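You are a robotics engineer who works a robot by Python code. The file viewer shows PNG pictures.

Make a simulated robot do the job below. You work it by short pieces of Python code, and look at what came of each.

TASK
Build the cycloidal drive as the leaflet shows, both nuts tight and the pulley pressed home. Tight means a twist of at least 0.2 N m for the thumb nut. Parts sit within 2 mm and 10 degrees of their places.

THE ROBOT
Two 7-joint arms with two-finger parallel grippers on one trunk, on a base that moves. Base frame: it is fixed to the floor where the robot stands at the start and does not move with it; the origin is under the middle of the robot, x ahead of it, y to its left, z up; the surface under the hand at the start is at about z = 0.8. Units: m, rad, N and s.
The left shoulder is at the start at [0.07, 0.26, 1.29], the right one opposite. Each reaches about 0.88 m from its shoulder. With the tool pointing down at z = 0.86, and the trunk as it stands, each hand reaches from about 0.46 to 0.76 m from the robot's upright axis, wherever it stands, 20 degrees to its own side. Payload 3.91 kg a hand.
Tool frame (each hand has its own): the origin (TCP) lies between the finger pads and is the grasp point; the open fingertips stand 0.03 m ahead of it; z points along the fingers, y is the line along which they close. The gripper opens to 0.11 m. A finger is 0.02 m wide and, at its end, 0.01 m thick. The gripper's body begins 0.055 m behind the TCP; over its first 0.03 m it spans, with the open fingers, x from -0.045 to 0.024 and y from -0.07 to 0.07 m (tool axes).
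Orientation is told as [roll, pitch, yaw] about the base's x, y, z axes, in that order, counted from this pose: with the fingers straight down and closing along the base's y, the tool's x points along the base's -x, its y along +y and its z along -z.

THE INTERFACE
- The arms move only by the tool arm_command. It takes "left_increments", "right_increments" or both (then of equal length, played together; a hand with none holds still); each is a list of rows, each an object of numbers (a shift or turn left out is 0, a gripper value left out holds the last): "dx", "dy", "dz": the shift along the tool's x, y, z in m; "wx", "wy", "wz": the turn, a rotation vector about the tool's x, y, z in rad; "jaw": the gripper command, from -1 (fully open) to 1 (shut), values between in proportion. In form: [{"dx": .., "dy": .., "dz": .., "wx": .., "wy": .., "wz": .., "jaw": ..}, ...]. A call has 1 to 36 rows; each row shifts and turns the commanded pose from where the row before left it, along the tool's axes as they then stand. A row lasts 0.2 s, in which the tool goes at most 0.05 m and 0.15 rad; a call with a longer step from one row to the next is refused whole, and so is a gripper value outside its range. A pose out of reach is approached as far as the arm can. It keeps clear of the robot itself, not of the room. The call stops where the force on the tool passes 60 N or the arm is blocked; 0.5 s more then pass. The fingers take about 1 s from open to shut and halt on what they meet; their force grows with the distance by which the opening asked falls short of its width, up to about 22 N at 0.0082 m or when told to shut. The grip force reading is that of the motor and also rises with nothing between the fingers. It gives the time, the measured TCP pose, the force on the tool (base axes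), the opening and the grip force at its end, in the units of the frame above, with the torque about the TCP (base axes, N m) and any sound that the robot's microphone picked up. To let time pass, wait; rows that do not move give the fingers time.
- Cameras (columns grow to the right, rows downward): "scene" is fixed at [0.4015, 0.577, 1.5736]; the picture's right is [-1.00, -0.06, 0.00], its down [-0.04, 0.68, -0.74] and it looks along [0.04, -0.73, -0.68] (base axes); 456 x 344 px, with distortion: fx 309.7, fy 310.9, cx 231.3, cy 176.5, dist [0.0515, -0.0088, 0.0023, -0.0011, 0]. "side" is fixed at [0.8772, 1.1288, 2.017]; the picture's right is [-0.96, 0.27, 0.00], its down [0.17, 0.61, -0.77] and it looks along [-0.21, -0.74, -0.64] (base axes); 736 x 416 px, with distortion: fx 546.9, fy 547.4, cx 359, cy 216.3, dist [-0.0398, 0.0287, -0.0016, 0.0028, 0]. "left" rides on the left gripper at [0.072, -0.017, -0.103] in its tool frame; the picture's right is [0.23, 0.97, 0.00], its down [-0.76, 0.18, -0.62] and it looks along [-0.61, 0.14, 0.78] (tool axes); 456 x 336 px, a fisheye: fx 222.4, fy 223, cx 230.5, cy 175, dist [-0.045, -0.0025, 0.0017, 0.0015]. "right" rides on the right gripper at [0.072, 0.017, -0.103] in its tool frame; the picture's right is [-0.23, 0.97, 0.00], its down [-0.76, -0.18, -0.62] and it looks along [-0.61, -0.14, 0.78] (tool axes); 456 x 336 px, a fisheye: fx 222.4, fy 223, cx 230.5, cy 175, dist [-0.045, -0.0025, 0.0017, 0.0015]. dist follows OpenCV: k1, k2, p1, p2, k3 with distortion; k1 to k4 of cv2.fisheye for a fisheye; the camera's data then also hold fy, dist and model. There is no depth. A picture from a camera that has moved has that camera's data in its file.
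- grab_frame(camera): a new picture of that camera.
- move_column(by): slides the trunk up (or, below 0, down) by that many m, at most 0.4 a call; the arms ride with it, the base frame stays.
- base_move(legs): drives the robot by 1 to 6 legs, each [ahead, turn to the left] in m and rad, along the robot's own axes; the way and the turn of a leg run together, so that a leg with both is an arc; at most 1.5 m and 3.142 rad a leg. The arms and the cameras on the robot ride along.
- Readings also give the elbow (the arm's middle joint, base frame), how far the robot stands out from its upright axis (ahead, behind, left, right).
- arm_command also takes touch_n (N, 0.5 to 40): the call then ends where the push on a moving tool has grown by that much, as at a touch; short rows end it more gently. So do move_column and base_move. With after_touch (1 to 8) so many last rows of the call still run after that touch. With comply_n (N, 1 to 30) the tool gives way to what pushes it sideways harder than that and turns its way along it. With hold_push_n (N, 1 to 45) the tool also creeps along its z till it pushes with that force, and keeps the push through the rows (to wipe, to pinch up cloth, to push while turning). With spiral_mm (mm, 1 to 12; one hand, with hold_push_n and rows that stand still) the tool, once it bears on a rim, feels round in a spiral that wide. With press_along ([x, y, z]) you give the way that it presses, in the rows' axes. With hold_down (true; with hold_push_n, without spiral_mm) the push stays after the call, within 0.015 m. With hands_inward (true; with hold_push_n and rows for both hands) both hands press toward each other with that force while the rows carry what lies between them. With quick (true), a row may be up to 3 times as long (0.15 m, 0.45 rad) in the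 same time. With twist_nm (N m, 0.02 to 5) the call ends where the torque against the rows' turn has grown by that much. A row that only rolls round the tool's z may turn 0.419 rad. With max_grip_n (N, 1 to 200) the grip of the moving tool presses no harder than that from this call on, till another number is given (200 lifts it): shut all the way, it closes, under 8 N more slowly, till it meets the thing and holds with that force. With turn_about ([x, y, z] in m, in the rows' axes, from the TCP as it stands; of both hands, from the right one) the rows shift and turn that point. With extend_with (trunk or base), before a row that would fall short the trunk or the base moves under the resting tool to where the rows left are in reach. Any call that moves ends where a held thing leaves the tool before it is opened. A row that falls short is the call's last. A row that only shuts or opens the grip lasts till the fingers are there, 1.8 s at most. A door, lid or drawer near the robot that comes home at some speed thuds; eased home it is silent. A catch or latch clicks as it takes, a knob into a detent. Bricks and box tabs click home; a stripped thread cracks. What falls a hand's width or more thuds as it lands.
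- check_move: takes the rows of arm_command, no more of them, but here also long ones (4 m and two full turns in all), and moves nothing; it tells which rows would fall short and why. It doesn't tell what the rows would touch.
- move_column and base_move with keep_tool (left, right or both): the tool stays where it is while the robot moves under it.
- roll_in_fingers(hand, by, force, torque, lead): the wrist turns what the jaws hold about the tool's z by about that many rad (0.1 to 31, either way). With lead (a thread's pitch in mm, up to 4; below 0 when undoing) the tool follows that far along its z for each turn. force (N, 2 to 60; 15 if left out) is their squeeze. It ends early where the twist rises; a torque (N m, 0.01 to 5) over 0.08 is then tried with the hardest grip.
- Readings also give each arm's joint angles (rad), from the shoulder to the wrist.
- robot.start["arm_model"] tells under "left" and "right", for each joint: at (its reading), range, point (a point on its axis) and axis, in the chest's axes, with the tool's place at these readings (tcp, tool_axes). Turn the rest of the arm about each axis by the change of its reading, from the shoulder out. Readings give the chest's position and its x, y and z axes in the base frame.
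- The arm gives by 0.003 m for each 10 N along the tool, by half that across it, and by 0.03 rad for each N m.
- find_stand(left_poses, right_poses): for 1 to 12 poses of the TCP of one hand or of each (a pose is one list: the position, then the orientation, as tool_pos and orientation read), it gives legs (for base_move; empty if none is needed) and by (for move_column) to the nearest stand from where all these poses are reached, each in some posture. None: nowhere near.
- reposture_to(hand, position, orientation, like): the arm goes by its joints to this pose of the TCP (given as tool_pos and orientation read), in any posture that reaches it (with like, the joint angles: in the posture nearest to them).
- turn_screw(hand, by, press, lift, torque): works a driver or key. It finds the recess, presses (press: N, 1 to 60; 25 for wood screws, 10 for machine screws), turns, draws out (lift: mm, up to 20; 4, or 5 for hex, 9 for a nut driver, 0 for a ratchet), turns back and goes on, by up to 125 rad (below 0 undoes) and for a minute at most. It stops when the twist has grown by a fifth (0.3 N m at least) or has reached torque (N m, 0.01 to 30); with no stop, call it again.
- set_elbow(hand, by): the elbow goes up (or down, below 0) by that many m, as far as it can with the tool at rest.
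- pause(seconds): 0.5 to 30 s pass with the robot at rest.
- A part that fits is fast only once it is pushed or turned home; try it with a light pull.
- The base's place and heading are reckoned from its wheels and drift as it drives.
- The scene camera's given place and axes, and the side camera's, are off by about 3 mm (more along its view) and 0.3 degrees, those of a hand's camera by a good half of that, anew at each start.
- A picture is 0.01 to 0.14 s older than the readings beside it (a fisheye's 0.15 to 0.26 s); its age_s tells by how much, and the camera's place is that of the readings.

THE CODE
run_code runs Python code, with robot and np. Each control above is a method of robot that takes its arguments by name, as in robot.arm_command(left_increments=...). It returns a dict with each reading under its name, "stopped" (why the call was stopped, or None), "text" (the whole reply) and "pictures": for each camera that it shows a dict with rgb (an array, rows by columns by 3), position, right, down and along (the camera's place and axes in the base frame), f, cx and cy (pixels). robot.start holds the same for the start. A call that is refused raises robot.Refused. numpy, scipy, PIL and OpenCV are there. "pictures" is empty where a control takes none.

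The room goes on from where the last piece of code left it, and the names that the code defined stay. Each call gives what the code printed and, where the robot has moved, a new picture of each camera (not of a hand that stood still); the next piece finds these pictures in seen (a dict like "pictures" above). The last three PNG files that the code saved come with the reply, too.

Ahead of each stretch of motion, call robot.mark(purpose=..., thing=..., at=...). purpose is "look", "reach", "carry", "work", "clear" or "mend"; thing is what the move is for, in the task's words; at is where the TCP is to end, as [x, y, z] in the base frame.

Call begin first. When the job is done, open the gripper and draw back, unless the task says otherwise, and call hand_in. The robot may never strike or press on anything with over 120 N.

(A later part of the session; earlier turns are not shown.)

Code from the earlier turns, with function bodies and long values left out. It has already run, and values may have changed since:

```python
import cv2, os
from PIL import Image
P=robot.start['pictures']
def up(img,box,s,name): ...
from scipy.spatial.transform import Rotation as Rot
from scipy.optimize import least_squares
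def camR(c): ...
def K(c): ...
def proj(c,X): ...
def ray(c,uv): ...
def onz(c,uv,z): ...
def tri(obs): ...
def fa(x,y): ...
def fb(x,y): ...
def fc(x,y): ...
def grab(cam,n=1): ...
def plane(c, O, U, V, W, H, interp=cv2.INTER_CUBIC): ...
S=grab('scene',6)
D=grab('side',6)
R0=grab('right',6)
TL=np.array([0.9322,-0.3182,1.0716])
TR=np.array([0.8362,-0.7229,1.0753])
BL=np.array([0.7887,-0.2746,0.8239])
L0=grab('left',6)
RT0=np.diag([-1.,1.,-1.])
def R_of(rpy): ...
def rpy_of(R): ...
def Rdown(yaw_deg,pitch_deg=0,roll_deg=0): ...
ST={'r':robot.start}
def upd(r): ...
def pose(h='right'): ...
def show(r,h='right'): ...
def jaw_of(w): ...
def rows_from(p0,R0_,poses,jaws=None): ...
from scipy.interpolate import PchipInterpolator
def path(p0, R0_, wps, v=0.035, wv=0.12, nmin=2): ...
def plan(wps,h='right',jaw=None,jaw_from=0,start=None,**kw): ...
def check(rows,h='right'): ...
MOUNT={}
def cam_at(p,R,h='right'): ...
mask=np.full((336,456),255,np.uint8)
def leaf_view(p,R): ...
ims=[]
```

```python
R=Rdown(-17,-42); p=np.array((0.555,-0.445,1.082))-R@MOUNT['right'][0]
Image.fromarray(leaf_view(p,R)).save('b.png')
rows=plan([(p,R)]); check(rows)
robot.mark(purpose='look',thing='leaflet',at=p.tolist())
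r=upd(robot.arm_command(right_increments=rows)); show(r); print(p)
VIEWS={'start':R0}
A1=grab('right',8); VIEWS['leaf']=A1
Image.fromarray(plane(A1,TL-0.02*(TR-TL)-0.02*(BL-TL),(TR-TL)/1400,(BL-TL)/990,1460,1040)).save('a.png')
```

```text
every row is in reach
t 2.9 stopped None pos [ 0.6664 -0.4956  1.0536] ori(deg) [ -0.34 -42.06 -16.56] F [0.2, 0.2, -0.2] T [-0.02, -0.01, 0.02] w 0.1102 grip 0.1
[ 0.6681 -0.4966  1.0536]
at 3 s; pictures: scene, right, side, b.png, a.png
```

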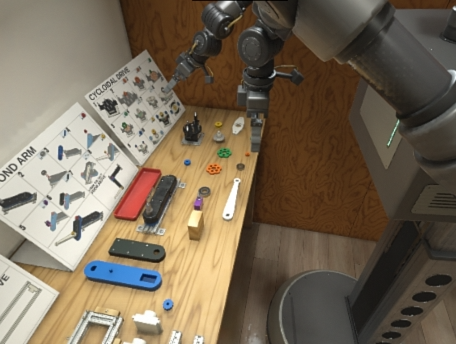

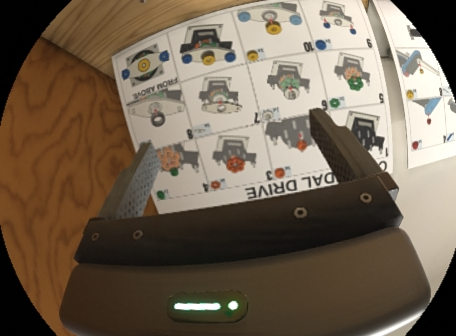

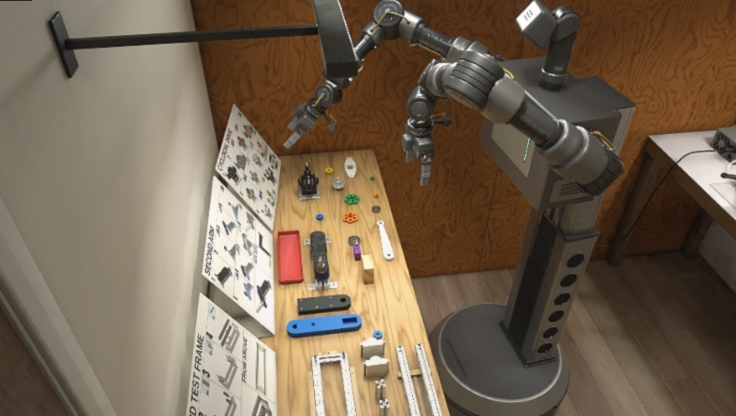

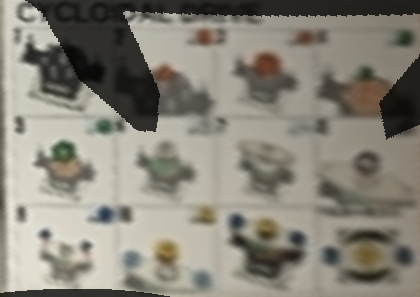

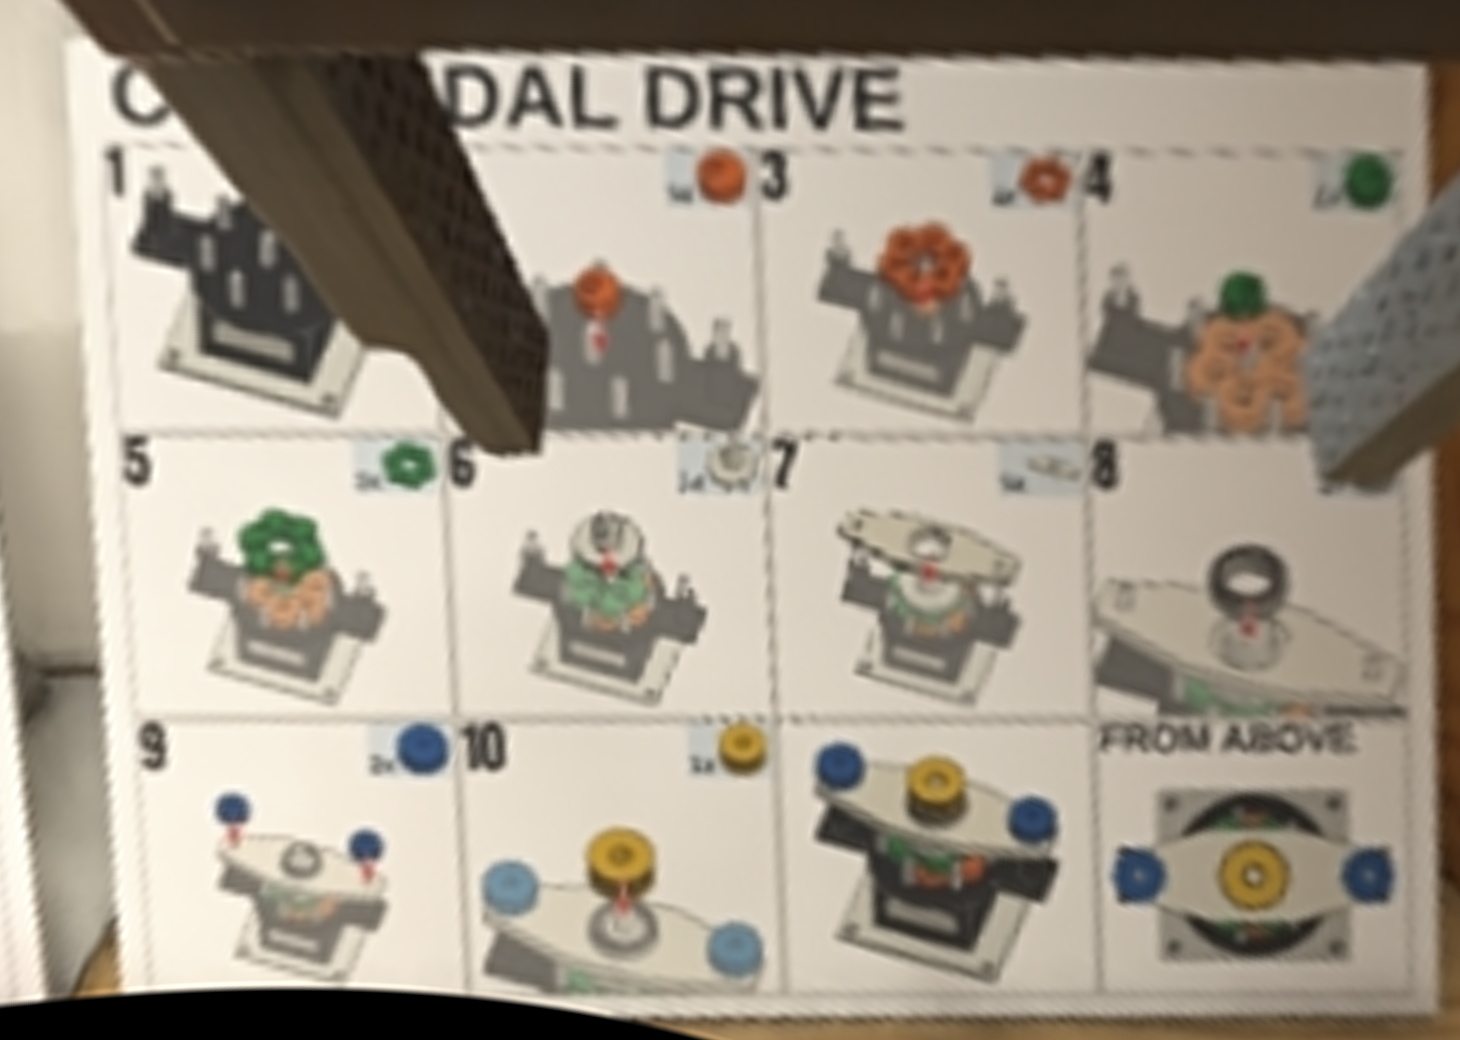

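```python
def crop(c,X,half,s,gain=1.0,gamma=1.0,marks=None):
    uv=proj(c,X)[0] if len(X)==3 else np.array(X)
    x0,y0=int(round(uv[0]))-half,int(round(uv[1]))-half
    src=c.get('f32',c['rgb']).astype(np.float32)
    M=np.array([[1/s,0,x0],[0,1/s,y0]],np.float32)
    im=cv2.warpAffine(src,M,(2*half*s,2*half*s),flags=cv2.INTER_CUBIC|cv2.WARP_INVERSE_MAP)
    im=np.clip(255*(np.clip(im*gain,0,255)/255)**gamma,0,255).astype(np.uint8).copy()
    if marks is not None:
        for q in proj(c,marks):
            cv2.circle(im,(int(round((q[0]-x0)*s)),int(round((q[1]-y0)*s))),1,(255,0,255),-1)
    print('crop origin',x0,y0,'scale',s)
    return im
B=(0.635,-0.48,0.87)
Image.fromarray(np.hstack([crop(S,B,25,14,gamma=.7),crop(D,B,25,14,gamma=.7)])).save('a.png')
Image.fromarray(crop(R0,B,40,12,gamma=.7)).save('b.png')
```

```text
crop origin 164 101 scale 14
crop origin 279 152 scale 14
crop origin 204 161 scale 12
at 3 s; pictures: a.png, b.png
```

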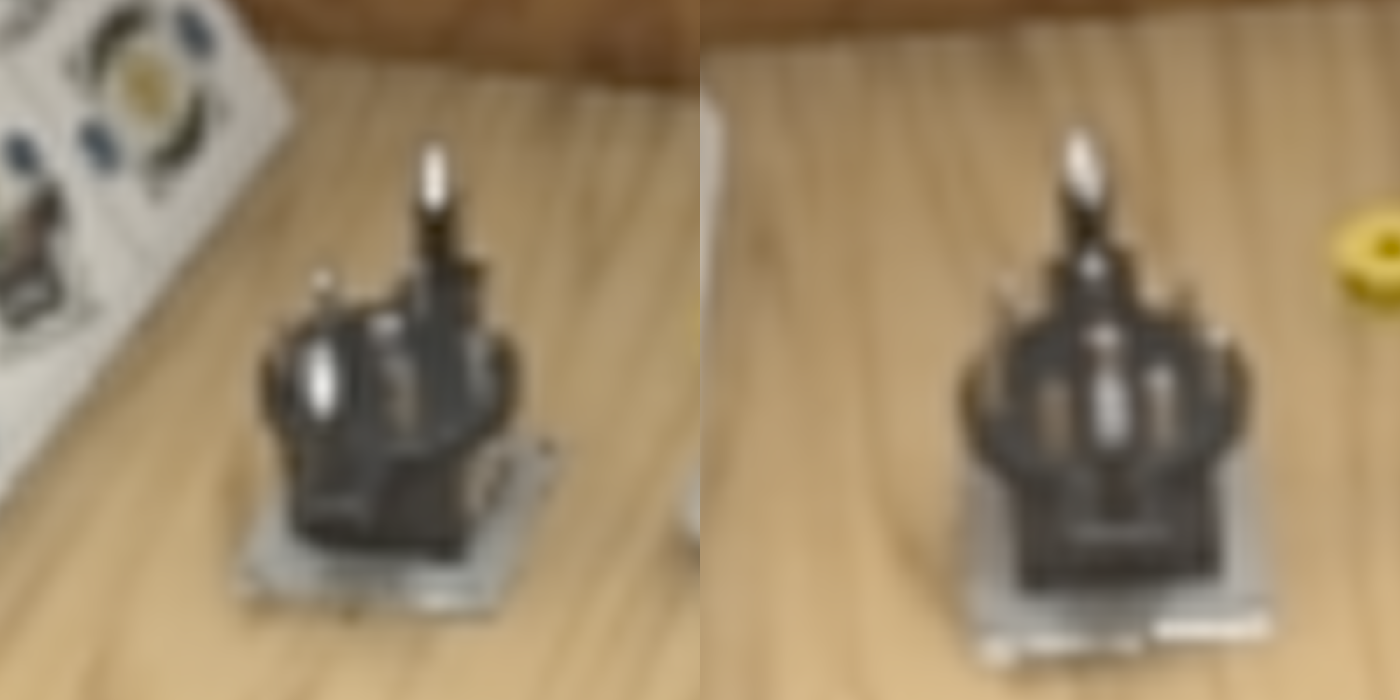

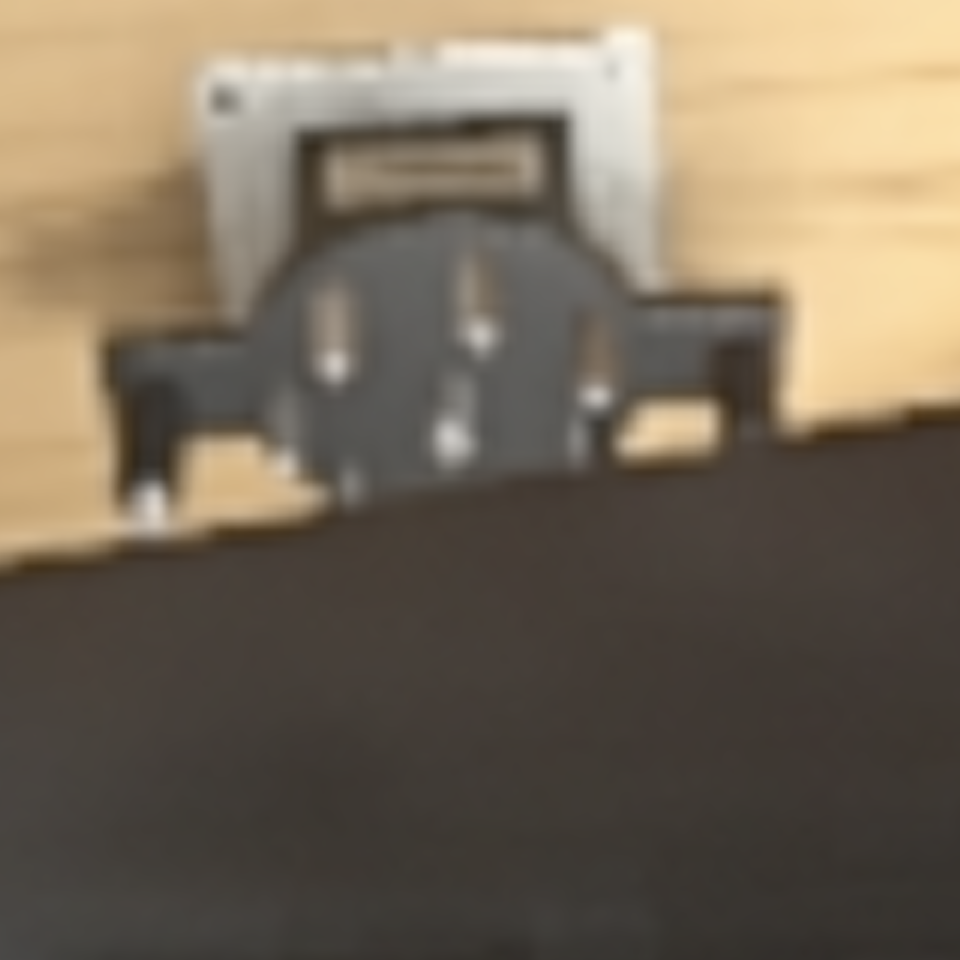

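```python
s_=lambda x,y:(164+x/14,101+y/14); d_=lambda x,y:(279+(x-700)/14,152+y/14); r_=lambda x,y:(204+x/12,161+y/12)
print('far stud top',tri([(S,s_(433,150)),(D,d_(1080,138))]))
print('far stud foot',tri([(S,s_(435,205)),(D,d_(1090,200)),(R0,r_(150,500))]))
print('near stud top',tri([(S,s_(320,345)),(D,d_(1108,375))]))
print('shaft top',tri([(S,s_(386,324)),(D,d_(1104,337)),(R0,r_(452,441))]))
print('pin top',tri([(S,s_(470,335)),(D,d_(1214,337)),(R0,r_(480,335))]))
print('plate corner',tri([(S,s_(495,603)),(D,d_(1272,628)),(R0,r_(650,35))]))
```

```text
far stud top (array([ 0.616 , -0.5301,  0.9028]), [array([-0.22,  0.66]), array([ 0.11, -0.78])])
far stud foot (array([ 0.616 , -0.536 ,  0.8803]), [array([0.3 , 0.72]), array([-0.53, -0.98]), array([ 0.46, -0.23])])
near stud top (array([ 0.6309, -0.4194,  0.9068]), [array([-0.2 ,  0.86]), array([ 0.05, -0.98])])
shaft top (array([ 0.6228, -0.4826,  0.8728]), [array([0.41, 0.82]), array([-0.38, -0.73]), array([0.2 , 0.46])])
pin top (array([ 0.5963, -0.4724,  0.8757]), [array([0.52, 1.04]), array([-0.51, -0.96]), array([0.29, 0.53])])
plate corner (array([ 0.5905, -0.4358,  0.8074]), [array([0.14, 1.11]), array([-0.07, -1.01]), array([-0.03,  0.6 ])])
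at 3 s; pictures: none, as the robot has not moved
```

```python
print(ST['r']['text'])
R=Rdown(-7.6)
for p in [(0.675,-0.49,0.89),(0.66,-0.49,0.93),(0.623,-0.483,0.89)]:
    check(plan([((p[0],p[1],0.99),Rdown(-9,-10)),(p,R)]))
def ps(p,yaw): return list(p)+[0,0,float(np.radians(yaw))]
print(robot.find_stand(right_poses=[ps((0.675,-0.49,0.88),-7.6),ps((0.394,-0.387,0.835),0),ps((0.377,-0.49,0.835),0),ps((0.44,-0.58,0.835),0),ps((0.62,-0.32,0.835),0),ps((0.616,-0.535,0.92),0)])['text'])
print(robot.find_stand(right_poses=[ps((0.576,0.232,0.84),0),ps((0.616,-0.535,0.92),0)])['text'])
print(robot.find_stand(right_poses=[ps((0.576,0.232,0.84),30)])['text'])
```

```text
time_s: 2.9
left_tool_pos: [0.3824, -0.0602, 1.1515]
left_orientation: [0.001, -0.001, -0.001]
left_ft_force: [-0.5, 0.4, 0.4]
left_torque: [0.03, -0.01, 0.01]
left_width: 0.1101
left_finger_force: 0.0
left_joint angles: [2.236, -0.162, -1.873, 1.871, -0.972, 0.504, -2.623]
left_elbow: [0.3649, 0.1699, 1.5124]
right_tool_pos: [0.6664, -0.4956, 1.0536]
right_orientation: [-0.006, -0.734, -0.289]
right_ft_force: [0.2, 0.2, -0.2]
right_torque: [-0.02, -0.01, 0.02]
right_width: 0.1102
right_finger_force: 0.1
right_joint angles: [-1.089, 2.332, 0.534, 1.592, -0.511, -0.318, 2.58]
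right_elbow: [0.3221, -0.52, 1.391]
right joints allow a turn about the tool's z of: [0.349, -5.76]
trunk travel left (down, up): [-0.8, 0.14]
robot x, y, heading: [-0.0009, 0.0022, -0.002]
stands out: [0.711, 0.284, 0.325, 0.605]
chest position: [-0.0006, -0.0007, 1.2889]
chest axes: [[1.0, 0.0, -0.0003], [0.0, 1.0, 0.0002], [0.0003, -0.0002, 1.0]]
right hand would fall short: row 5, 6, 7, 8, 9, 10 (row 5: joint 1, 2 at its end (1 is at the shoulder); short by 0.015 m and 0.087 rad; another posture of the arm reaches the last pose; with extend_with the robot looks for a place from which the rows are in reach)
right hand would fall short: row 6, 7, 8, 9 (row 6: joint 1, 2 at its end (1 is at the shoulder); short by 0.019 m and 0.105 rad; another posture of the arm reaches the last pose; with extend_with the robot looks for a place from which the rows are in reach)
right hand would fall short: row 7, 8, 9, 10 (row 7: joint 1, 2 at its end (1 is at the shoulder); short by 0.025 m and 0.07 rad; another posture of the arm reaches the last pose; with extend_with the robot looks for a place from which the rows are in reach)
legs: [[0.15, 0.0]]
by: 0.0
legs: [[0.0, 0.464], [0.1677, 0.0], [0.0, -0.202]]
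by: 0.0
legs: [[0.0, 0.983], [0.2704, 0.0], [0.0, -0.983]]
by: 0.0
at 3 s; pictures: scene, side
```

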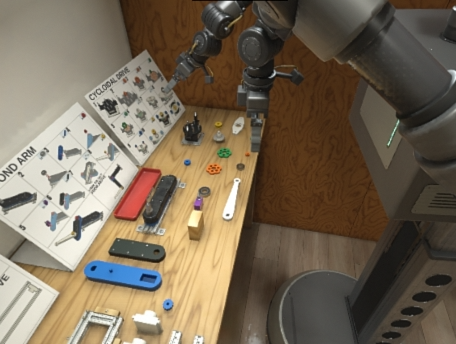

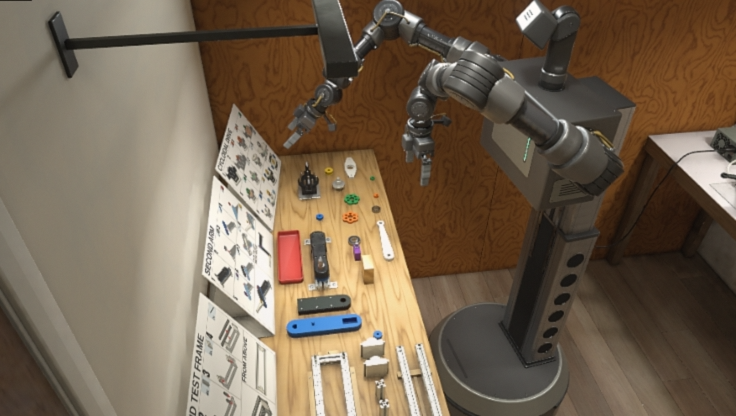

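```python
AM=robot.start['arm_model']
def fk(q,h='right',full=False):
    m=AM[h]; Rm=np.eye(3); t=np.zeros(3); pts=[];axs=[]
    for i in range(7):
        a=np.array(m['axis'][i]);a=a/np.linalg.norm(a); p=np.array(m['point'][i])
        pts.append(Rm@p+t); axs.append(Rm@a)
        Ri=Rot.from_rotvec(a*(q[i]-m['at'][i])).as_matrix()
        t=Rm@(p-Ri@p)+t; Rm=Rm@Ri
    pos=Rm@np.array(m['tcp'])+t; R=Rm@np.array(m['tool_axes']).T
    return (pos,R,np.array(pts),np.array(axs)) if full else (pos,R)
r=ST['r']; print(fk(r['right_joint angles'])[0]+r['chest position'],r['right_tool_pos'])
def ik(p,R,q0,h='right',wreg=0.0,qref=None):
    lo,hi=np.array(AM[h]['range']).T
    def f(q):
        a,Q=fk(q,h)
        e=np.r_[(a-p)*10,Rot.from_matrix(Q@R.T).as_rotvec()]
        return np.r_[e,wreg*(q-(q0 if qref is None else qref))]
    s=least_squares(f,np.clip(q0,lo+1e-3,hi-1e-3),bounds=(lo,hi),max_nfev=60)
    return s.x,np.linalg.norm(s.fun[:6])
rng=np.random.default_rng(0)
lo,hi=np.array(AM['right']['range']).T
def sols(p,R,chest=(0,0,1.289),n=25,h='right'):
    out=[]
    for i in range(n):
        q,e=ik(np.array(p)-np.array(chest),R,rng.uniform(lo,hi),h)
        if e<2e-3:
            el=fk(q,h,True)[2][3]+chest
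            out.append((q,el))
    return sorted(out,key=lambda a:a[0][0])
for p in [(0.623,-0.483,0.89),(0.394,-0.387,0.835)]:
    print(p)
    for q,el in sols(p,Rdown(-7.6),n=40): print(np.round(q,2),np.round(el,2),'margin %.2f'%np.min(np.minimum(q-lo,hi-q)))
```

```text
[ 0.6653 -0.496   1.0524] [0.6664, -0.4956, 1.0536]
(0.623, -0.483, 0.89)
[ 0.75  0.26  0.34  1.01 -0.21 -1.79 -0.09] [ 0.34 -0.37  1.04] margin 0.21
[ 0.96  0.44  0.23  0.53 -1.28 -1.51  0.92] [ 0.37 -0.43  1.12] margin 0.19
[ 1.05  0.5  -0.08  0.41 -1.35 -1.25  1.07] [ 0.37 -0.44  1.15] margin 0.11
[ 1.22  0.19  0.83  0.3   1.38 -0.85 -1.71] [ 0.42 -0.35  1.18] margin 0.08
[ 1.23  0.52 -0.84  0.26 -1.39 -0.6   1.28] [ 0.4  -0.43  1.2 ] margin 0.08
[ 1.27  0.51 -1.05  0.26 -1.39 -0.41  1.34] [ 0.4  -0.42  1.2 ] margin 0.08
[ 1.27  0.51 -1.08  0.26 -1.39 -0.39  1.35] [ 0.4  -0.42  1.2 ] margin 0.08
[ 1.28  0.51 -1.11  0.26 -1.39 -0.37  1.36] [ 0.4  -0.42  1.2 ] margin 0.08
[ 1.28  0.22  1.1   0.26  1.39 -0.57 -1.79] [ 0.42 -0.37  1.2 ] margin 0.08
[ 1.31  0.52 -1.35  0.33 -1.38 -0.15  1.48] [ 0.4  -0.42  1.21] margin 0.09
[ 1.34  0.54 -1.57  0.44 -1.34  0.03  1.61] [ 0.4  -0.43  1.21] margin 0.13
[ 1.35  0.55 -1.66  0.48 -1.31  0.09  1.66] [ 0.4  -0.43  1.21] margin 0.15
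[ 1.41  0.57 -1.9   0.61 -1.21  0.25  1.82] [ 0.4  -0.44  1.23] margin 0.25
[ 1.5   0.57 -2.21  0.76 -1.03  0.42  2.03] [ 0.4  -0.44  1.25] margin 0.36
[ 1.56  0.21  2.41  0.84  0.87  0.51 -2.68] [ 0.44 -0.36  1.26] margin 0.15
[ 1.57  0.21  2.44  0.86  0.84  0.53 -2.71] [ 0.44 -0.36  1.27] margin 0.12
[ 1.58  0.22  2.47  0.87  0.81  0.54 -2.74] [ 0.44 -0.36  1.27] margin 0.09
(0.394, -0.387, 0.835)
[ 0.76  0.98 -1.1   1.88 -1.47 -0.47  2.47] [ 0.24 -0.56  1.13] margin 0.00
[ 0.76  0.98 -1.1   1.88 -1.47 -0.47  2.47] [ 0.24 -0.56  1.13] margin 0.00
[ 0.76  0.98 -1.1   1.88 -1.47 -0.47  2.47] [ 0.24 -0.56  1.13] margin 0.00
[ 0.76  0.98 -1.1   1.88 -1.46 -0.47  2.47] [ 0.24 -0.56  1.13] margin 0.00
[ 0.76  0.98 -1.1   1.88 -1.46 -0.47  2.47] [ 0.24 -0.56  1.13] margin 0.00
[ 0.83  1.   -1.22  1.89 -1.4  -0.44  2.48] [ 0.25 -0.56  1.14] margin 0.06
[ 0.87  1.01 -1.28  1.89 -1.37 -0.43  2.49] [ 0.25 -0.56  1.15] margin 0.10
[ 1.15  1.02 -1.7   1.91 -1.17 -0.37  2.54] [ 0.27 -0.57  1.19] margin 0.30
[ 1.17 -0.35  1.72  1.88  1.41 -0.45 -2.96] [ 0.4  -0.16  1.14] margin 0.04
[ 1.2   1.01 -1.78  1.91 -1.13 -0.35  2.55] [ 0.28 -0.56  1.2 ] margin 0.34
[ 1.22  1.01 -1.8   1.92 -1.12 -0.35  2.55] [ 0.28 -0.56  1.2 ] margin 0.35
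[ 1.3   1.   -1.94  1.92 -1.05 -0.33  2.57] [ 0.29 -0.56  1.22] margin 0.42
[ 1.3  -0.32  1.93  1.9   1.23 -0.38 -3.  ] [ 0.42 -0.17  1.18] margin 0.00
[ 1.46  0.95 -2.2   1.93 -0.91 -0.29  2.61] [ 0.31 -0.55  1.25] margin 0.37
[ 1.48  0.94 -2.22  1.93 -0.89 -0.29  2.61] [ 0.31 -0.55  1.25] margin 0.34
[ 1.55  0.9  -2.35  1.94 -0.81 -0.27  2.64] [ 0.32 -0.54  1.26] margin 0.22
[ 1.57  0.89 -2.39  1.94 -0.79 -0.27  2.65] [ 0.32 -0.54  1.27] margin 0.18
at 3 s; pictures: none, as the robot has not moved
```

```python
from scipy.optimize import minimize
def best(p,R,q0,chest,h='right',use=slice(0,6)):
    lo,hi=np.array(AM[h]['range']).T
    pc=np.array(p)-np.array(chest)
    def con(x):
        a,Q=fk(x[:7],h); return np.r_[(a-pc)*5,Rot.from_matrix(Q@R.T).as_rotvec()]
    q,e=ik(pc,R,np.array(q0,float),h,wreg=0.003)
    s=minimize(lambda x:-x[7],np.r_[q,0],constraints=[{'type':'eq','fun':con},{'type':'ineq','fun':lambda x:np.r_[(x[:7]-lo)[use]-x[7],(hi-x[:7])[use]-x[7],x[6]-lo[6],hi[6]-x[6]]}],method='SLSQP',options=dict(maxiter=40))
    ok=np.linalg.norm(con(s.x))<2e-3
    return (s.x[7] if ok else -9),s.x[:7]
W={'look':(0.675,-0.49,0.88),'shaft':(0.623,-0.483,0.885),'stud':(0.616,-0.535,0.93),'ocam':(0.394,-0.387,0.835),'gcam':(0.377,-0.49,0.835),'bridge':(0.44,-0.58,0.835),'nut':(0.62,-0.32,0.835),'brg':(0.418,-0.31,0.835),'high':(0.55,-0.45,0.99)}
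print(list(W))
import time
t0=time.time()
for name,q0 in [('flip',[-0.7,2.2,0.4,1.8,-0.9,0.2,2.5]),('norm',[1.4,0.8,-2.0,1.4,-1.0,0,2.3])]:
    for dz in (0,-0.1,-0.2,-0.3):
        print(name,dz,[round(best(p,Rdown(-7.6),q0,(0,0,1.289+dz))[0],2) for p in W.values()])
print(time.time()-t0)
```

```text
['look', 'shaft', 'stud', 'ocam', 'gcam', 'bridge', 'nut', 'brg', 'high']
flip 0 [np.float64(-0.54), np.float64(-0.3), np.float64(-0.22), np.float64(-0.2), np.float64(-0.15), np.float64(-0.21), np.float64(-0.37), np.float64(-0.25), np.float64(0.06)]
flip -0.1 [np.float64(-0.23), np.float64(-0.08), np.float64(-0.02), np.float64(0.09), np.float64(0.22), np.float64(0.14), np.float64(-0.21), np.float64(-0.15), np.float64(0.17)]
flip -0.2 [np.float64(-0.19), np.float64(0.0), np.float64(0.0), np.float64(0.26), np.float64(0.39), np.float64(0.42), np.float64(-0.11), -9, np.float64(0.13)]
flip -0.3 [np.float64(-0.25), np.float64(-0.08), np.float64(-0.16), np.float64(0.24), np.float64(0.38), np.float64(0.37), np.float64(-0.08), -9, np.float64(-0.02)]
norm 0 [np.float64(-0.28), np.float64(0.41), np.float64(0.35), np.float64(0.49), np.float64(0.53), np.float64(0.54), np.float64(0.47), np.float64(0.47), np.float64(0.34)]
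norm -0.1 [np.float64(-0.1), np.float64(0.32), np.float64(0.24), np.float64(0.36), np.float64(0.33), np.float64(0.35), np.float64(0.4), np.float64(0.39), np.float64(0.24)]
norm -0.2 [np.float64(-0.19), np.float64(0.21), np.float64(0.1), np.float64(0.26), np.float64(0.14), np.float64(0.17), np.float64(0.33), -9, np.float64(0.14)]
norm -0.3 [np.float64(-0.46), np.float64(0.06), np.float64(-0.39), np.float64(0.2), np.float64(0.38), np.float64(0.02), np.float64(0.26), -9, np.float64(0.01)]
20.01896047592163
at 3 s; pictures: none, as the robot has not moved
```

```python
print('wall foot',onz(D,[(412,277),(460,271),(510,263)],0.0))
print('wall foot',onz(S,[(257,221),(300,227),(345,235)],0.0))
print('bench end',onz(D,[(282,155),(373,150)],0.805),onz(S,[(186,106),(240,110)],0.805))
q0=np.array(ST['r']['right_joint angles']); ch=np.array(ST['r']['chest position'])
for p,R in [((0.56,-0.46,1.02),Rdown(-7.6,-10)),((0.62,-0.48,0.98),Rdown(-7.6,-10))]:
    m,q1=best(p,R,[1.4,0.8,-2.0,1.4,-1.0,0,2.3],ch); print(p,m,q1)
    for s in np.linspace(0,1,11):
        a,Q,pts,_=fk(q0+(q1-q0)*s,full=True)
        print(round(s,1),'tcp',np.round(a+ch,3),'z',np.round(Q[:,2],2),'elbow',np.round(pts[3]+ch,2),'wrist',np.round(pts[5]+ch,2))
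```

```text
wall foot [[ 0.0915 -0.686   0.    ]
 [-0.1623 -0.6598  0.    ]
 [-0.4396 -0.6433  0.    ]]
wall foot [[ 0.3092 -0.7166 -0.    ]
 [ 0.0367 -0.6848  0.    ]
 [-0.2335 -0.6405  0.    ]]
bench end [[ 0.6791 -0.7455  0.805 ]
 [ 0.3145 -0.682   0.805 ]] [[ 0.6977 -0.7468  0.805 ]
 [ 0.435  -0.7256  0.805 ]]
(0.56, -0.46, 1.02) 0.3721646231531083 [ 1.9122  0.9196 -2.1935  1.6054 -1.0939  0.0678  2.3757]
0.0 tcp [ 0.665 -0.496  1.052] z [ 0.64 -0.2  -0.74] elbow [ 0.32 -0.52  1.39] wrist [ 0.54 -0.46  1.19]
0.1 tcp [ 0.604 -0.634  1.111] z [ 0.59 -0.38 -0.71] elbow [ 0.25 -0.56  1.43] wrist [ 0.49 -0.56  1.25]
0.2 tcp [ 0.518 -0.728  1.122] z [ 0.5  -0.46 -0.73] elbow [ 0.18 -0.6   1.43] wrist [ 0.42 -0.64  1.26]
0.3 tcp [ 0.441 -0.769  1.085] z [ 0.42 -0.44 -0.8 ] elbow [ 0.12 -0.62  1.4 ] wrist [ 0.36 -0.69  1.24]
0.4 tcp [ 0.396 -0.758  1.02 ] z [ 0.37 -0.33 -0.87] elbow [ 0.09 -0.63  1.35] wrist [ 0.33 -0.7   1.19]
0.5 tcp [ 0.393 -0.707  0.954] z [ 0.34 -0.16 -0.93] elbow [ 0.09 -0.64  1.3 ] wrist [ 0.33 -0.68  1.13]
0.6 tcp [ 0.42  -0.631  0.909] z [ 0.32  0.01 -0.95] elbow [ 0.12 -0.64  1.25] wrist [ 0.36 -0.63  1.09]
0.7 tcp [ 0.46  -0.553  0.897] z [ 0.27  0.14 -0.95] elbow [ 0.17 -0.62  1.23] wrist [ 0.41 -0.58  1.08]
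0.8 tcp [ 0.5   -0.49   0.913] z [ 0.22  0.19 -0.96] elbow [ 0.23 -0.6   1.24] wrist [ 0.46 -0.53  1.1 ]
0.9 tcp [ 0.534 -0.457  0.955] z [ 0.18  0.13 -0.98] elbow [ 0.28 -0.58  1.29] wrist [ 0.5  -0.48  1.14]
1.0 tcp [ 0.56 -0.46  1.02] z [ 0.17 -0.02 -0.98] elbow [ 0.31 -0.55  1.36] wrist [ 0.53 -0.46  1.21]
(0.62, -0.48, 0.98) 0.4311937972741139 [ 1.7331  0.791  -2.1344  1.2297 -1.0349  0.1546  2.19  ]
0.0 tcp [ 0.665 -0.496  1.052] z [ 0.64 -0.2  -0.74] elbow [ 0.32 -0.52  1.39] wrist [ 0.54 -0.46  1.19]
0.1 tcp [ 0.605 -0.648  1.107] z [ 0.58 -0.39 -0.71] elbow [ 0.25 -0.57  1.42] wrist [ 0.49 -0.57  1.24]
0.2 tcp [ 0.515 -0.753  1.114] z [ 0.48 -0.48 -0.73] elbow [ 0.18 -0.6   1.42] wrist [ 0.42 -0.66  1.25]
0.3 tcp [ 0.431 -0.803  1.07 ] z [ 0.39 -0.46 -0.8 ] elbow [ 0.12 -0.62  1.38] wrist [ 0.36 -0.71  1.22]
0.4 tcp [ 0.382 -0.797  0.994] z [ 0.33 -0.35 -0.88] elbow [ 0.09 -0.64  1.33] wrist [ 0.32 -0.73  1.16]
0.5 tcp [ 0.377 -0.748  0.916] z [ 0.29 -0.19 -0.94] elbow [ 0.1  -0.64  1.27] wrist [ 0.32 -0.71  1.09]
0.6 tcp [ 0.408 -0.673  0.86 ] z [ 0.27 -0.01 -0.96] elbow [ 0.13 -0.63  1.22] wrist [ 0.36 -0.67  1.04]
0.7 tcp [ 0.459 -0.593  0.839] z [ 0.23  0.12 -0.97] elbow [ 0.19 -0.61  1.2 ] wrist [ 0.41 -0.62  1.02]
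0.8 tcp [ 0.516 -0.527  0.853] z [ 0.19  0.17 -0.97] elbow [ 0.25 -0.58  1.21] wrist [ 0.48 -0.56  1.04]
0.9 tcp [ 0.571 -0.487  0.9  ] z [ 0.16  0.12 -0.98] elbow [ 0.31 -0.55  1.25] wrist [ 0.54 -0.51  1.09]
1.0 tcp [ 0.62 -0.48  0.98] z [ 0.17 -0.02 -0.98] elbow [ 0.35 -0.51  1.32] wrist [ 0.59 -0.48  1.17]
at 3 s; pictures: none, as the robot has not moved
```

```python
def wall_gap(p): return (p[1]-(-0.672-0.125*p[0]))*0.992
def best_at(p,R,q0,head,dz=0,xy=(0,0)):
    Rz=Rot.from_euler('z',head,degrees=True).as_matrix(); o=np.array([xy[0],xy[1],0])
    m,q=best(Rz.T@(np.array(p)-o),Rz.T@R,q0,(0,0,1.289+dz))
    el=Rz@(fk(q,full=True)[2][3]+[0,0,1.289+dz])+o
    return m,q,el
W['nut2']=(0.576,0.232,0.84)
print(list(W))
for name,q0,opts in [('norm',[1.4,0.8,-2.0,1.4,-1.0,0,2.3],[(15,0),(22,0),(30,0)]),('flip',[-0.5,2.2,0.3,1.8,-0.9,0.2,2.5],[(20,-0.1),(30,-0.1),(30,-0.2),(40,-0.1)])]:
    for head,dz in opts:
        res=[best_at(p,Rdown(-7.6 if k!='nut2' else 30),q0,head,dz) for k,p in W.items()]
        print(name,head,dz,'margin',np.round([a[0] for a in res],2))
        print('      wall',np.round([wall_gap(a[2]) for a in res],2),'q7',np.round([a[1][6] for a in res],2),'q2',np.round([a[1][1] for a in res],2))
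```

```text
['look', 'shaft', 'stud', 'ocam', 'gcam', 'bridge', 'nut', 'brg', 'high', 'nut2']
norm 15 0 margin [ 0.43  0.45  0.37  0.44  0.59  0.65  0.51  0.42  0.22 -9.  ]
      wall [0.3  0.23 0.21 0.14 0.11 0.12 0.3  0.2  0.17 0.75] q7 [1.94 2.09 1.96 2.52 2.2  1.96 2.48 2.8  2.34 3.  ] q2 [ 0.87  1.08  1.14  1.38  1.58  1.53  0.86  1.16  1.28 -0.55]
norm 22 0 margin [0.46 0.45 0.34 0.39 0.57 0.9  0.52 0.36 0.06 0.  ]
      wall [0.28 0.23 0.21 0.16 0.13 0.14 0.29 0.2  0.16 0.77] q7 [1.97 2.09 1.93 2.48 2.17 2.04 2.49 2.76 2.28 2.57] q2 [ 1.11  1.29  1.36  1.54  1.72  1.66  1.07  1.33  1.53 -0.4 ]
norm 30 0 margin [0.49 0.46 0.73 0.37 0.57 0.82 0.56 0.31 0.63 0.35]
      wall [0.28 0.23 0.24 0.18 0.17 0.2  0.29 0.22 0.21 0.76] q7 [1.97 2.05 2.13 2.4  2.18 2.21 2.49 2.7  2.39 2.46] q2 [ 1.35  1.52  1.78  1.71  1.8   1.74  1.29  1.51  1.94 -0.06]
flip 20 -0.1 margin [ 0.1   0.31  0.47  0.18 -9.    0.72  0.08  0.14  0.47 -0.88]
      wall [0.31 0.26 0.24 0.21 0.1  0.13 0.38 0.33 0.21 0.74] q7 [2.57 2.44 2.24 2.68 2.25 2.07 2.93 2.97 2.45 1.52] q2 [2.28 2.15 2.09 2.04 1.88 1.85 2.47 2.34 2.09 3.45]
flip 30 -0.1 margin [ 0.44  0.66  0.62  0.16  0.38  0.57  0.3   0.08  0.47 -0.53]
      wall [0.28 0.25 0.24 0.26 0.31 0.19 0.33 0.38 0.22 0.74] q7 [2.24 2.27 2.13 2.51 2.34 2.15 2.75 2.79 2.38 2.45] q2 [1.94 1.9  1.95 2.05 2.12 1.99 2.07 2.27 2.1  3.1 ]
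flip 30 -0.2 margin [ 0.53  0.52  0.46  0.04  0.28  0.4   0.53 -0.05  0.32 -0.51]
      wall [0.28 0.25 0.25 0.33 0.14 0.15 0.29 0.4  0.23 0.74] q7 [2.17 2.24 2.06 2.51 2.2  1.92 2.7  2.79 2.31 2.53] q2 [2.04 2.05 2.1  2.4  2.29 2.17 2.04 2.5  2.25 3.08]
flip 40 -0.1 margin [ 0.71  0.64  0.57  0.18  0.45  0.68  0.68  0.07  0.36 -0.3 ]
      wall [0.3  0.26 0.25 0.32 0.34 0.31 0.31 0.35 0.23 0.76] q7 [2.17 2.17 2.02 2.34 2.29 2.49 2.61 2.61 2.25 2.88] q2 [1.85 1.93 2.   2.03 1.93 1.88 1.82 2.03 2.21 2.86]
at 3 s; pictures: none, as the robot has not moved
```

```python
def tour(wps,head,dz=0,xy=(0,0),startrel=False):
    Rz=Rot.from_euler('z',head,degrees=True).as_matrix(); o=np.array([xy[0],xy[1],dz])
    p0,R0_=pose()
    poses=[(Rz.T@(np.array(p)-o),Rz.T@R) for p,R in wps]
    rows=rows_from(p0,R0_,poses)
    try: print(head,dz,robot.check_move(right_increments=rows)['text'])
    except robot.Refused as e: print('refused',e)
hi_=lambda p,z=0.95:(p[0],p[1],z)
here=pose()
Y=Rdown(-7.6); Y2=Rdown(82.4)
T1=[here,(W['look'],Y),(hi_(W['look'],.97),Y),(hi_(W['ocam']),Y),(W['ocam'],Y),(hi_(W['ocam']),Y),(hi_(W['shaft']),Y),(W['shaft'],Y),(hi_(W['shaft']),Y),(hi_(W['gcam']),Y),(W['gcam'],Y),(hi_(W['gcam']),Y),(hi_(W['shaft']),Y),(W['shaft'],Y),(hi_(W['shaft']),Y),(hi_(W['bridge']),Y2),(W['bridge'],Y2),(hi_(W['bridge']),Y2),(hi_(W['shaft']),Y2),(hi_(W['brg']),Y),(W['brg'],Y),(hi_(W['brg']),Y),(W['stud'],Y)]
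T2=[here,(W['look'],Y),(hi_(W['shaft']),Y),((0.6,-0.1,0.97),Rdown(20)),(hi_(W['nut2']),Rdown(40)),(W['nut2'],Rdown(40))]
for head,dz in [(30,0),(30,-0.05),(30,-0.1),(35,0),(35,-0.05),(25,-0.05)]:
    tour(T1,head,dz); tour(T2,head,dz)
```

```text
30 0 every row is in reach
30 0 every row is in reach
30 -0.05 right hand would fall short: row 20 (row 20: joint 4 at its end (1 is at the shoulder); short by 0.006 m and 0.035 rad; another posture of the arm reaches the last pose; with extend_with the robot looks for a place from which the rows are in reach)
30 -0.05 right hand would fall short: row 5, 6 (row 5: joint 1, 2 at its end (1 is at the shoulder); short by 0.227 m and 0.227 rad; another posture of the arm reaches the last pose; with extend_with the robot looks for a place from which the rows are in reach)
30 -0.1 right hand would fall short: row 20, 21, 22 (row 20: joint 4 at its end (1 is at the shoulder); short by 0.021 m and 0.122 rad; another posture of the arm reaches the last pose; with extend_with the robot looks for a place from which the rows are in reach)
30 -0.1 right hand would fall short: row 5, 6 (row 5: joint 1, 2 at its end (1 is at the shoulder); short by 0.203 m and 0.209 rad; another posture of the arm reaches the last pose; with extend_with the robot looks for a place from which the rows are in reach)
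35 0 every row is in reach
35 0 every row is in reach
35 -0.05 right hand would fall short: row 20, 22 (row 20: joint 4 at its end (1 is at the shoulder); short by 0.011 m and 0.07 rad; another posture of the arm reaches the last pose; with extend_with the robot looks for a place from which the rows are in reach)
35 -0.05 right hand would fall short: row 5, 6 (row 5: joint 1, 2 at its end (1 is at the shoulder); short by 0.179 m and 0.192 rad; another posture of the arm reaches the last pose; with extend_with the robot looks for a place from which the rows are in reach)
25 -0.05 every row is in reach
25 -0.05 right hand would fall short: row 6 (row 6: the arm would meet the other arm; short by 0.018 m and 0.0 rad; another posture of the arm reaches the last pose; with extend_with the robot looks for a place from which the rows are in reach)
at 3 s; pictures: scene, side
```

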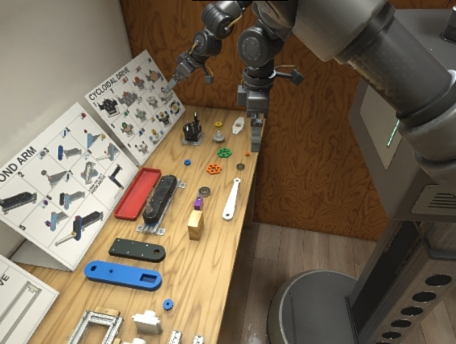

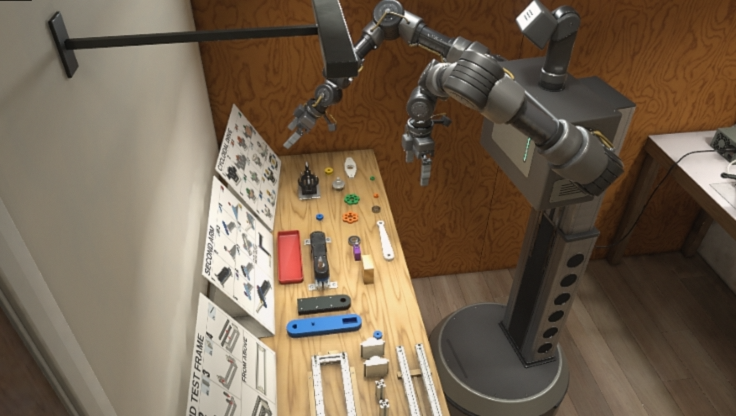

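```python
robot.mark(purpose='reach',thing='cycloidal drive base',at=ST['r']['right_tool_pos'])
r=upd(robot.base_move(legs=[[0.0,0.53]],keep_tool='right')); print(r['text'])
A2=grab('right',6); VIEWS['leaf2']=A2
```

```text
time_s: 6.4
left_tool_pos: [0.3839, 0.0558, 1.152]
left_orientation: [0.002, 0.001, 0.299]
left_ft_force: [-0.8, -0.1, -0.2]
left_torque: [0.0, 0.02, 0.01]
left_width: 0.1101
left_finger_force: 0.0
left_joint angles: [2.232, -0.162, -1.871, 1.869, -0.974, 0.506, -2.627]
left_elbow: [0.3013, 0.2709, 1.5072]
right_tool_pos: [0.6717, -0.4874, 1.0527]
right_orientation: [-0.002, -0.736, -0.285]
right_ft_force: [-0.4, -0.5, 0.1]
right_torque: [0.02, 0.01, 0.02]
right_width: 0.1102
right_finger_force: 0.1
right_joint angles: [-0.579, 1.74, 0.281, 1.792, -0.747, -0.485, 2.353]
right_elbow: [0.3166, -0.5654, 1.3345]
trunk travel left (down, up): [-0.8, 0.14]
robot x, y, heading: [0.0015, -0.0006, 0.301]
stands out: [0.556, 0.284, 0.325, 0.734]
chest position: [-0.0006, -0.0003, 1.2889]
chest axes: [[0.9553, 0.2955, -0.0004], [-0.2955, 0.9553, 0.0], [0.0004, 0.0001, 1.0]]
cut short: leg 1
at 6 s; pictures: scene, right, left, side
```

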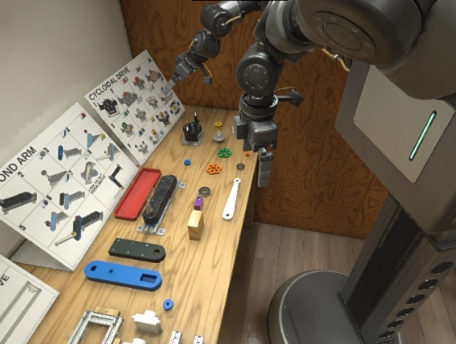

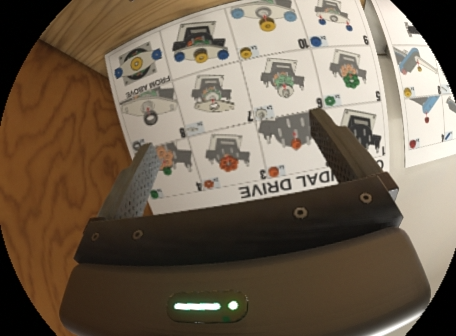

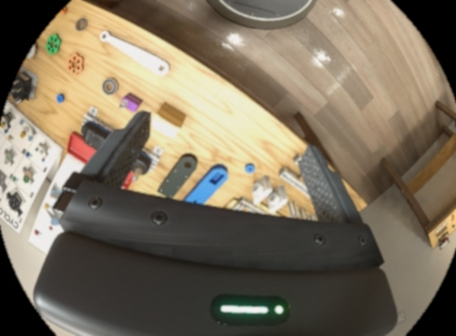

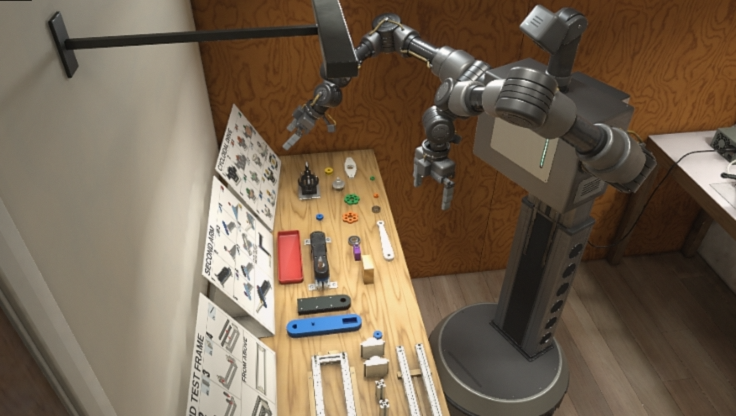

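```python
robot.mark(purpose='reach',thing='cycloidal drive base',at=[0.765,-0.32,1.053])
r=upd(robot.base_move(legs=[[0.0,0.235]])); print(r['text'])
A3=grab('right',6); VIEWS['leaf3']=A3
```

```text
time_s: 8.1
left_tool_pos: [0.3606, 0.1421, 1.1514]
left_orientation: [0.0, 0.004, 0.527]
left_ft_force: [0.1, 0.4, 0.8]
left_torque: [-0.01, 0.01, 0.05]
left_width: 0.1101
left_finger_force: 0.1
left_joint angles: [2.232, -0.162, -1.871, 1.871, -0.974, 0.506, -2.627]
left_elbow: [0.2329, 0.3315, 1.5113]
right_tool_pos: [0.7648, -0.3231, 1.0535]
right_orientation: [-0.002, -0.735, -0.056]
right_ft_force: [-0.3, 0.4, 0.4]
right_torque: [-0.01, -0.04, 0.0]
right_width: 0.1102
right_finger_force: 0.0
right_joint angles: [-0.578, 1.738, 0.279, 1.792, -0.747, -0.487, 2.353]
right_elbow: [0.4337, -0.4785, 1.336]
trunk travel left (down, up): [-0.8, 0.14]
robot x, y, heading: [0.0001, 0.0, 0.531]
stands out: [0.556, 0.284, 0.326, 0.733]
chest position: [0.0, 0.0007, 1.2896]
chest axes: [[0.8637, 0.5041, -0.0005], [-0.5041, 0.8637, -0.0005], [0.0002, 0.0007, 1.0]]
at 8 s; pictures: scene, right, left, side
```

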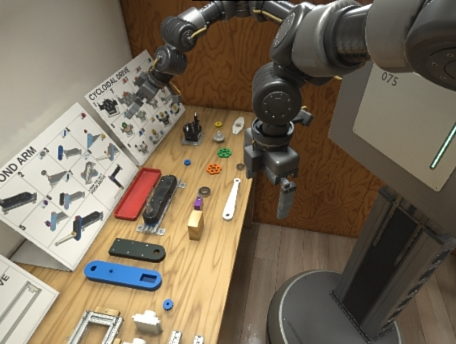

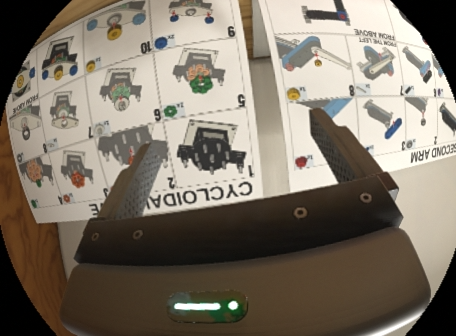

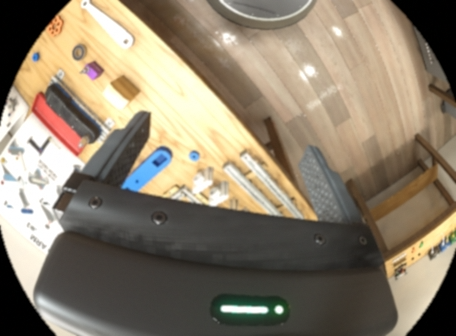

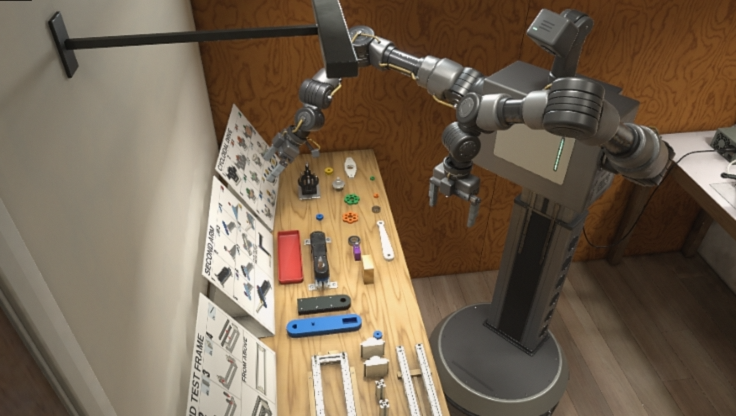

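```python
Image.fromarray(plane(A3,TL-0.02*(TR-TL)-0.02*(BL-TL),(TR-TL)/1400,(BL-TL)/990,1460,1040)).save('a.png')
Y=Rdown(-7.6)
pB1=np.array([0.655,-0.475,0.975]); pB2=np.array([0.678,-0.492,0.875])
rows=plan([(pB1,Y)]); check(rows)
check(plan([(pB1,Y),(pB2,Y)]))
```

```text
every row is in reach
right hand would fall short: row 12, 13 (row 12: joint 1 at its end (1 is at the shoulder); short by 0.005 m and 0.0 rad; another posture of the arm reaches the last pose; with extend_with the robot looks for a place from which the rows are in reach)
at 8 s; pictures: scene, side, a.png
```

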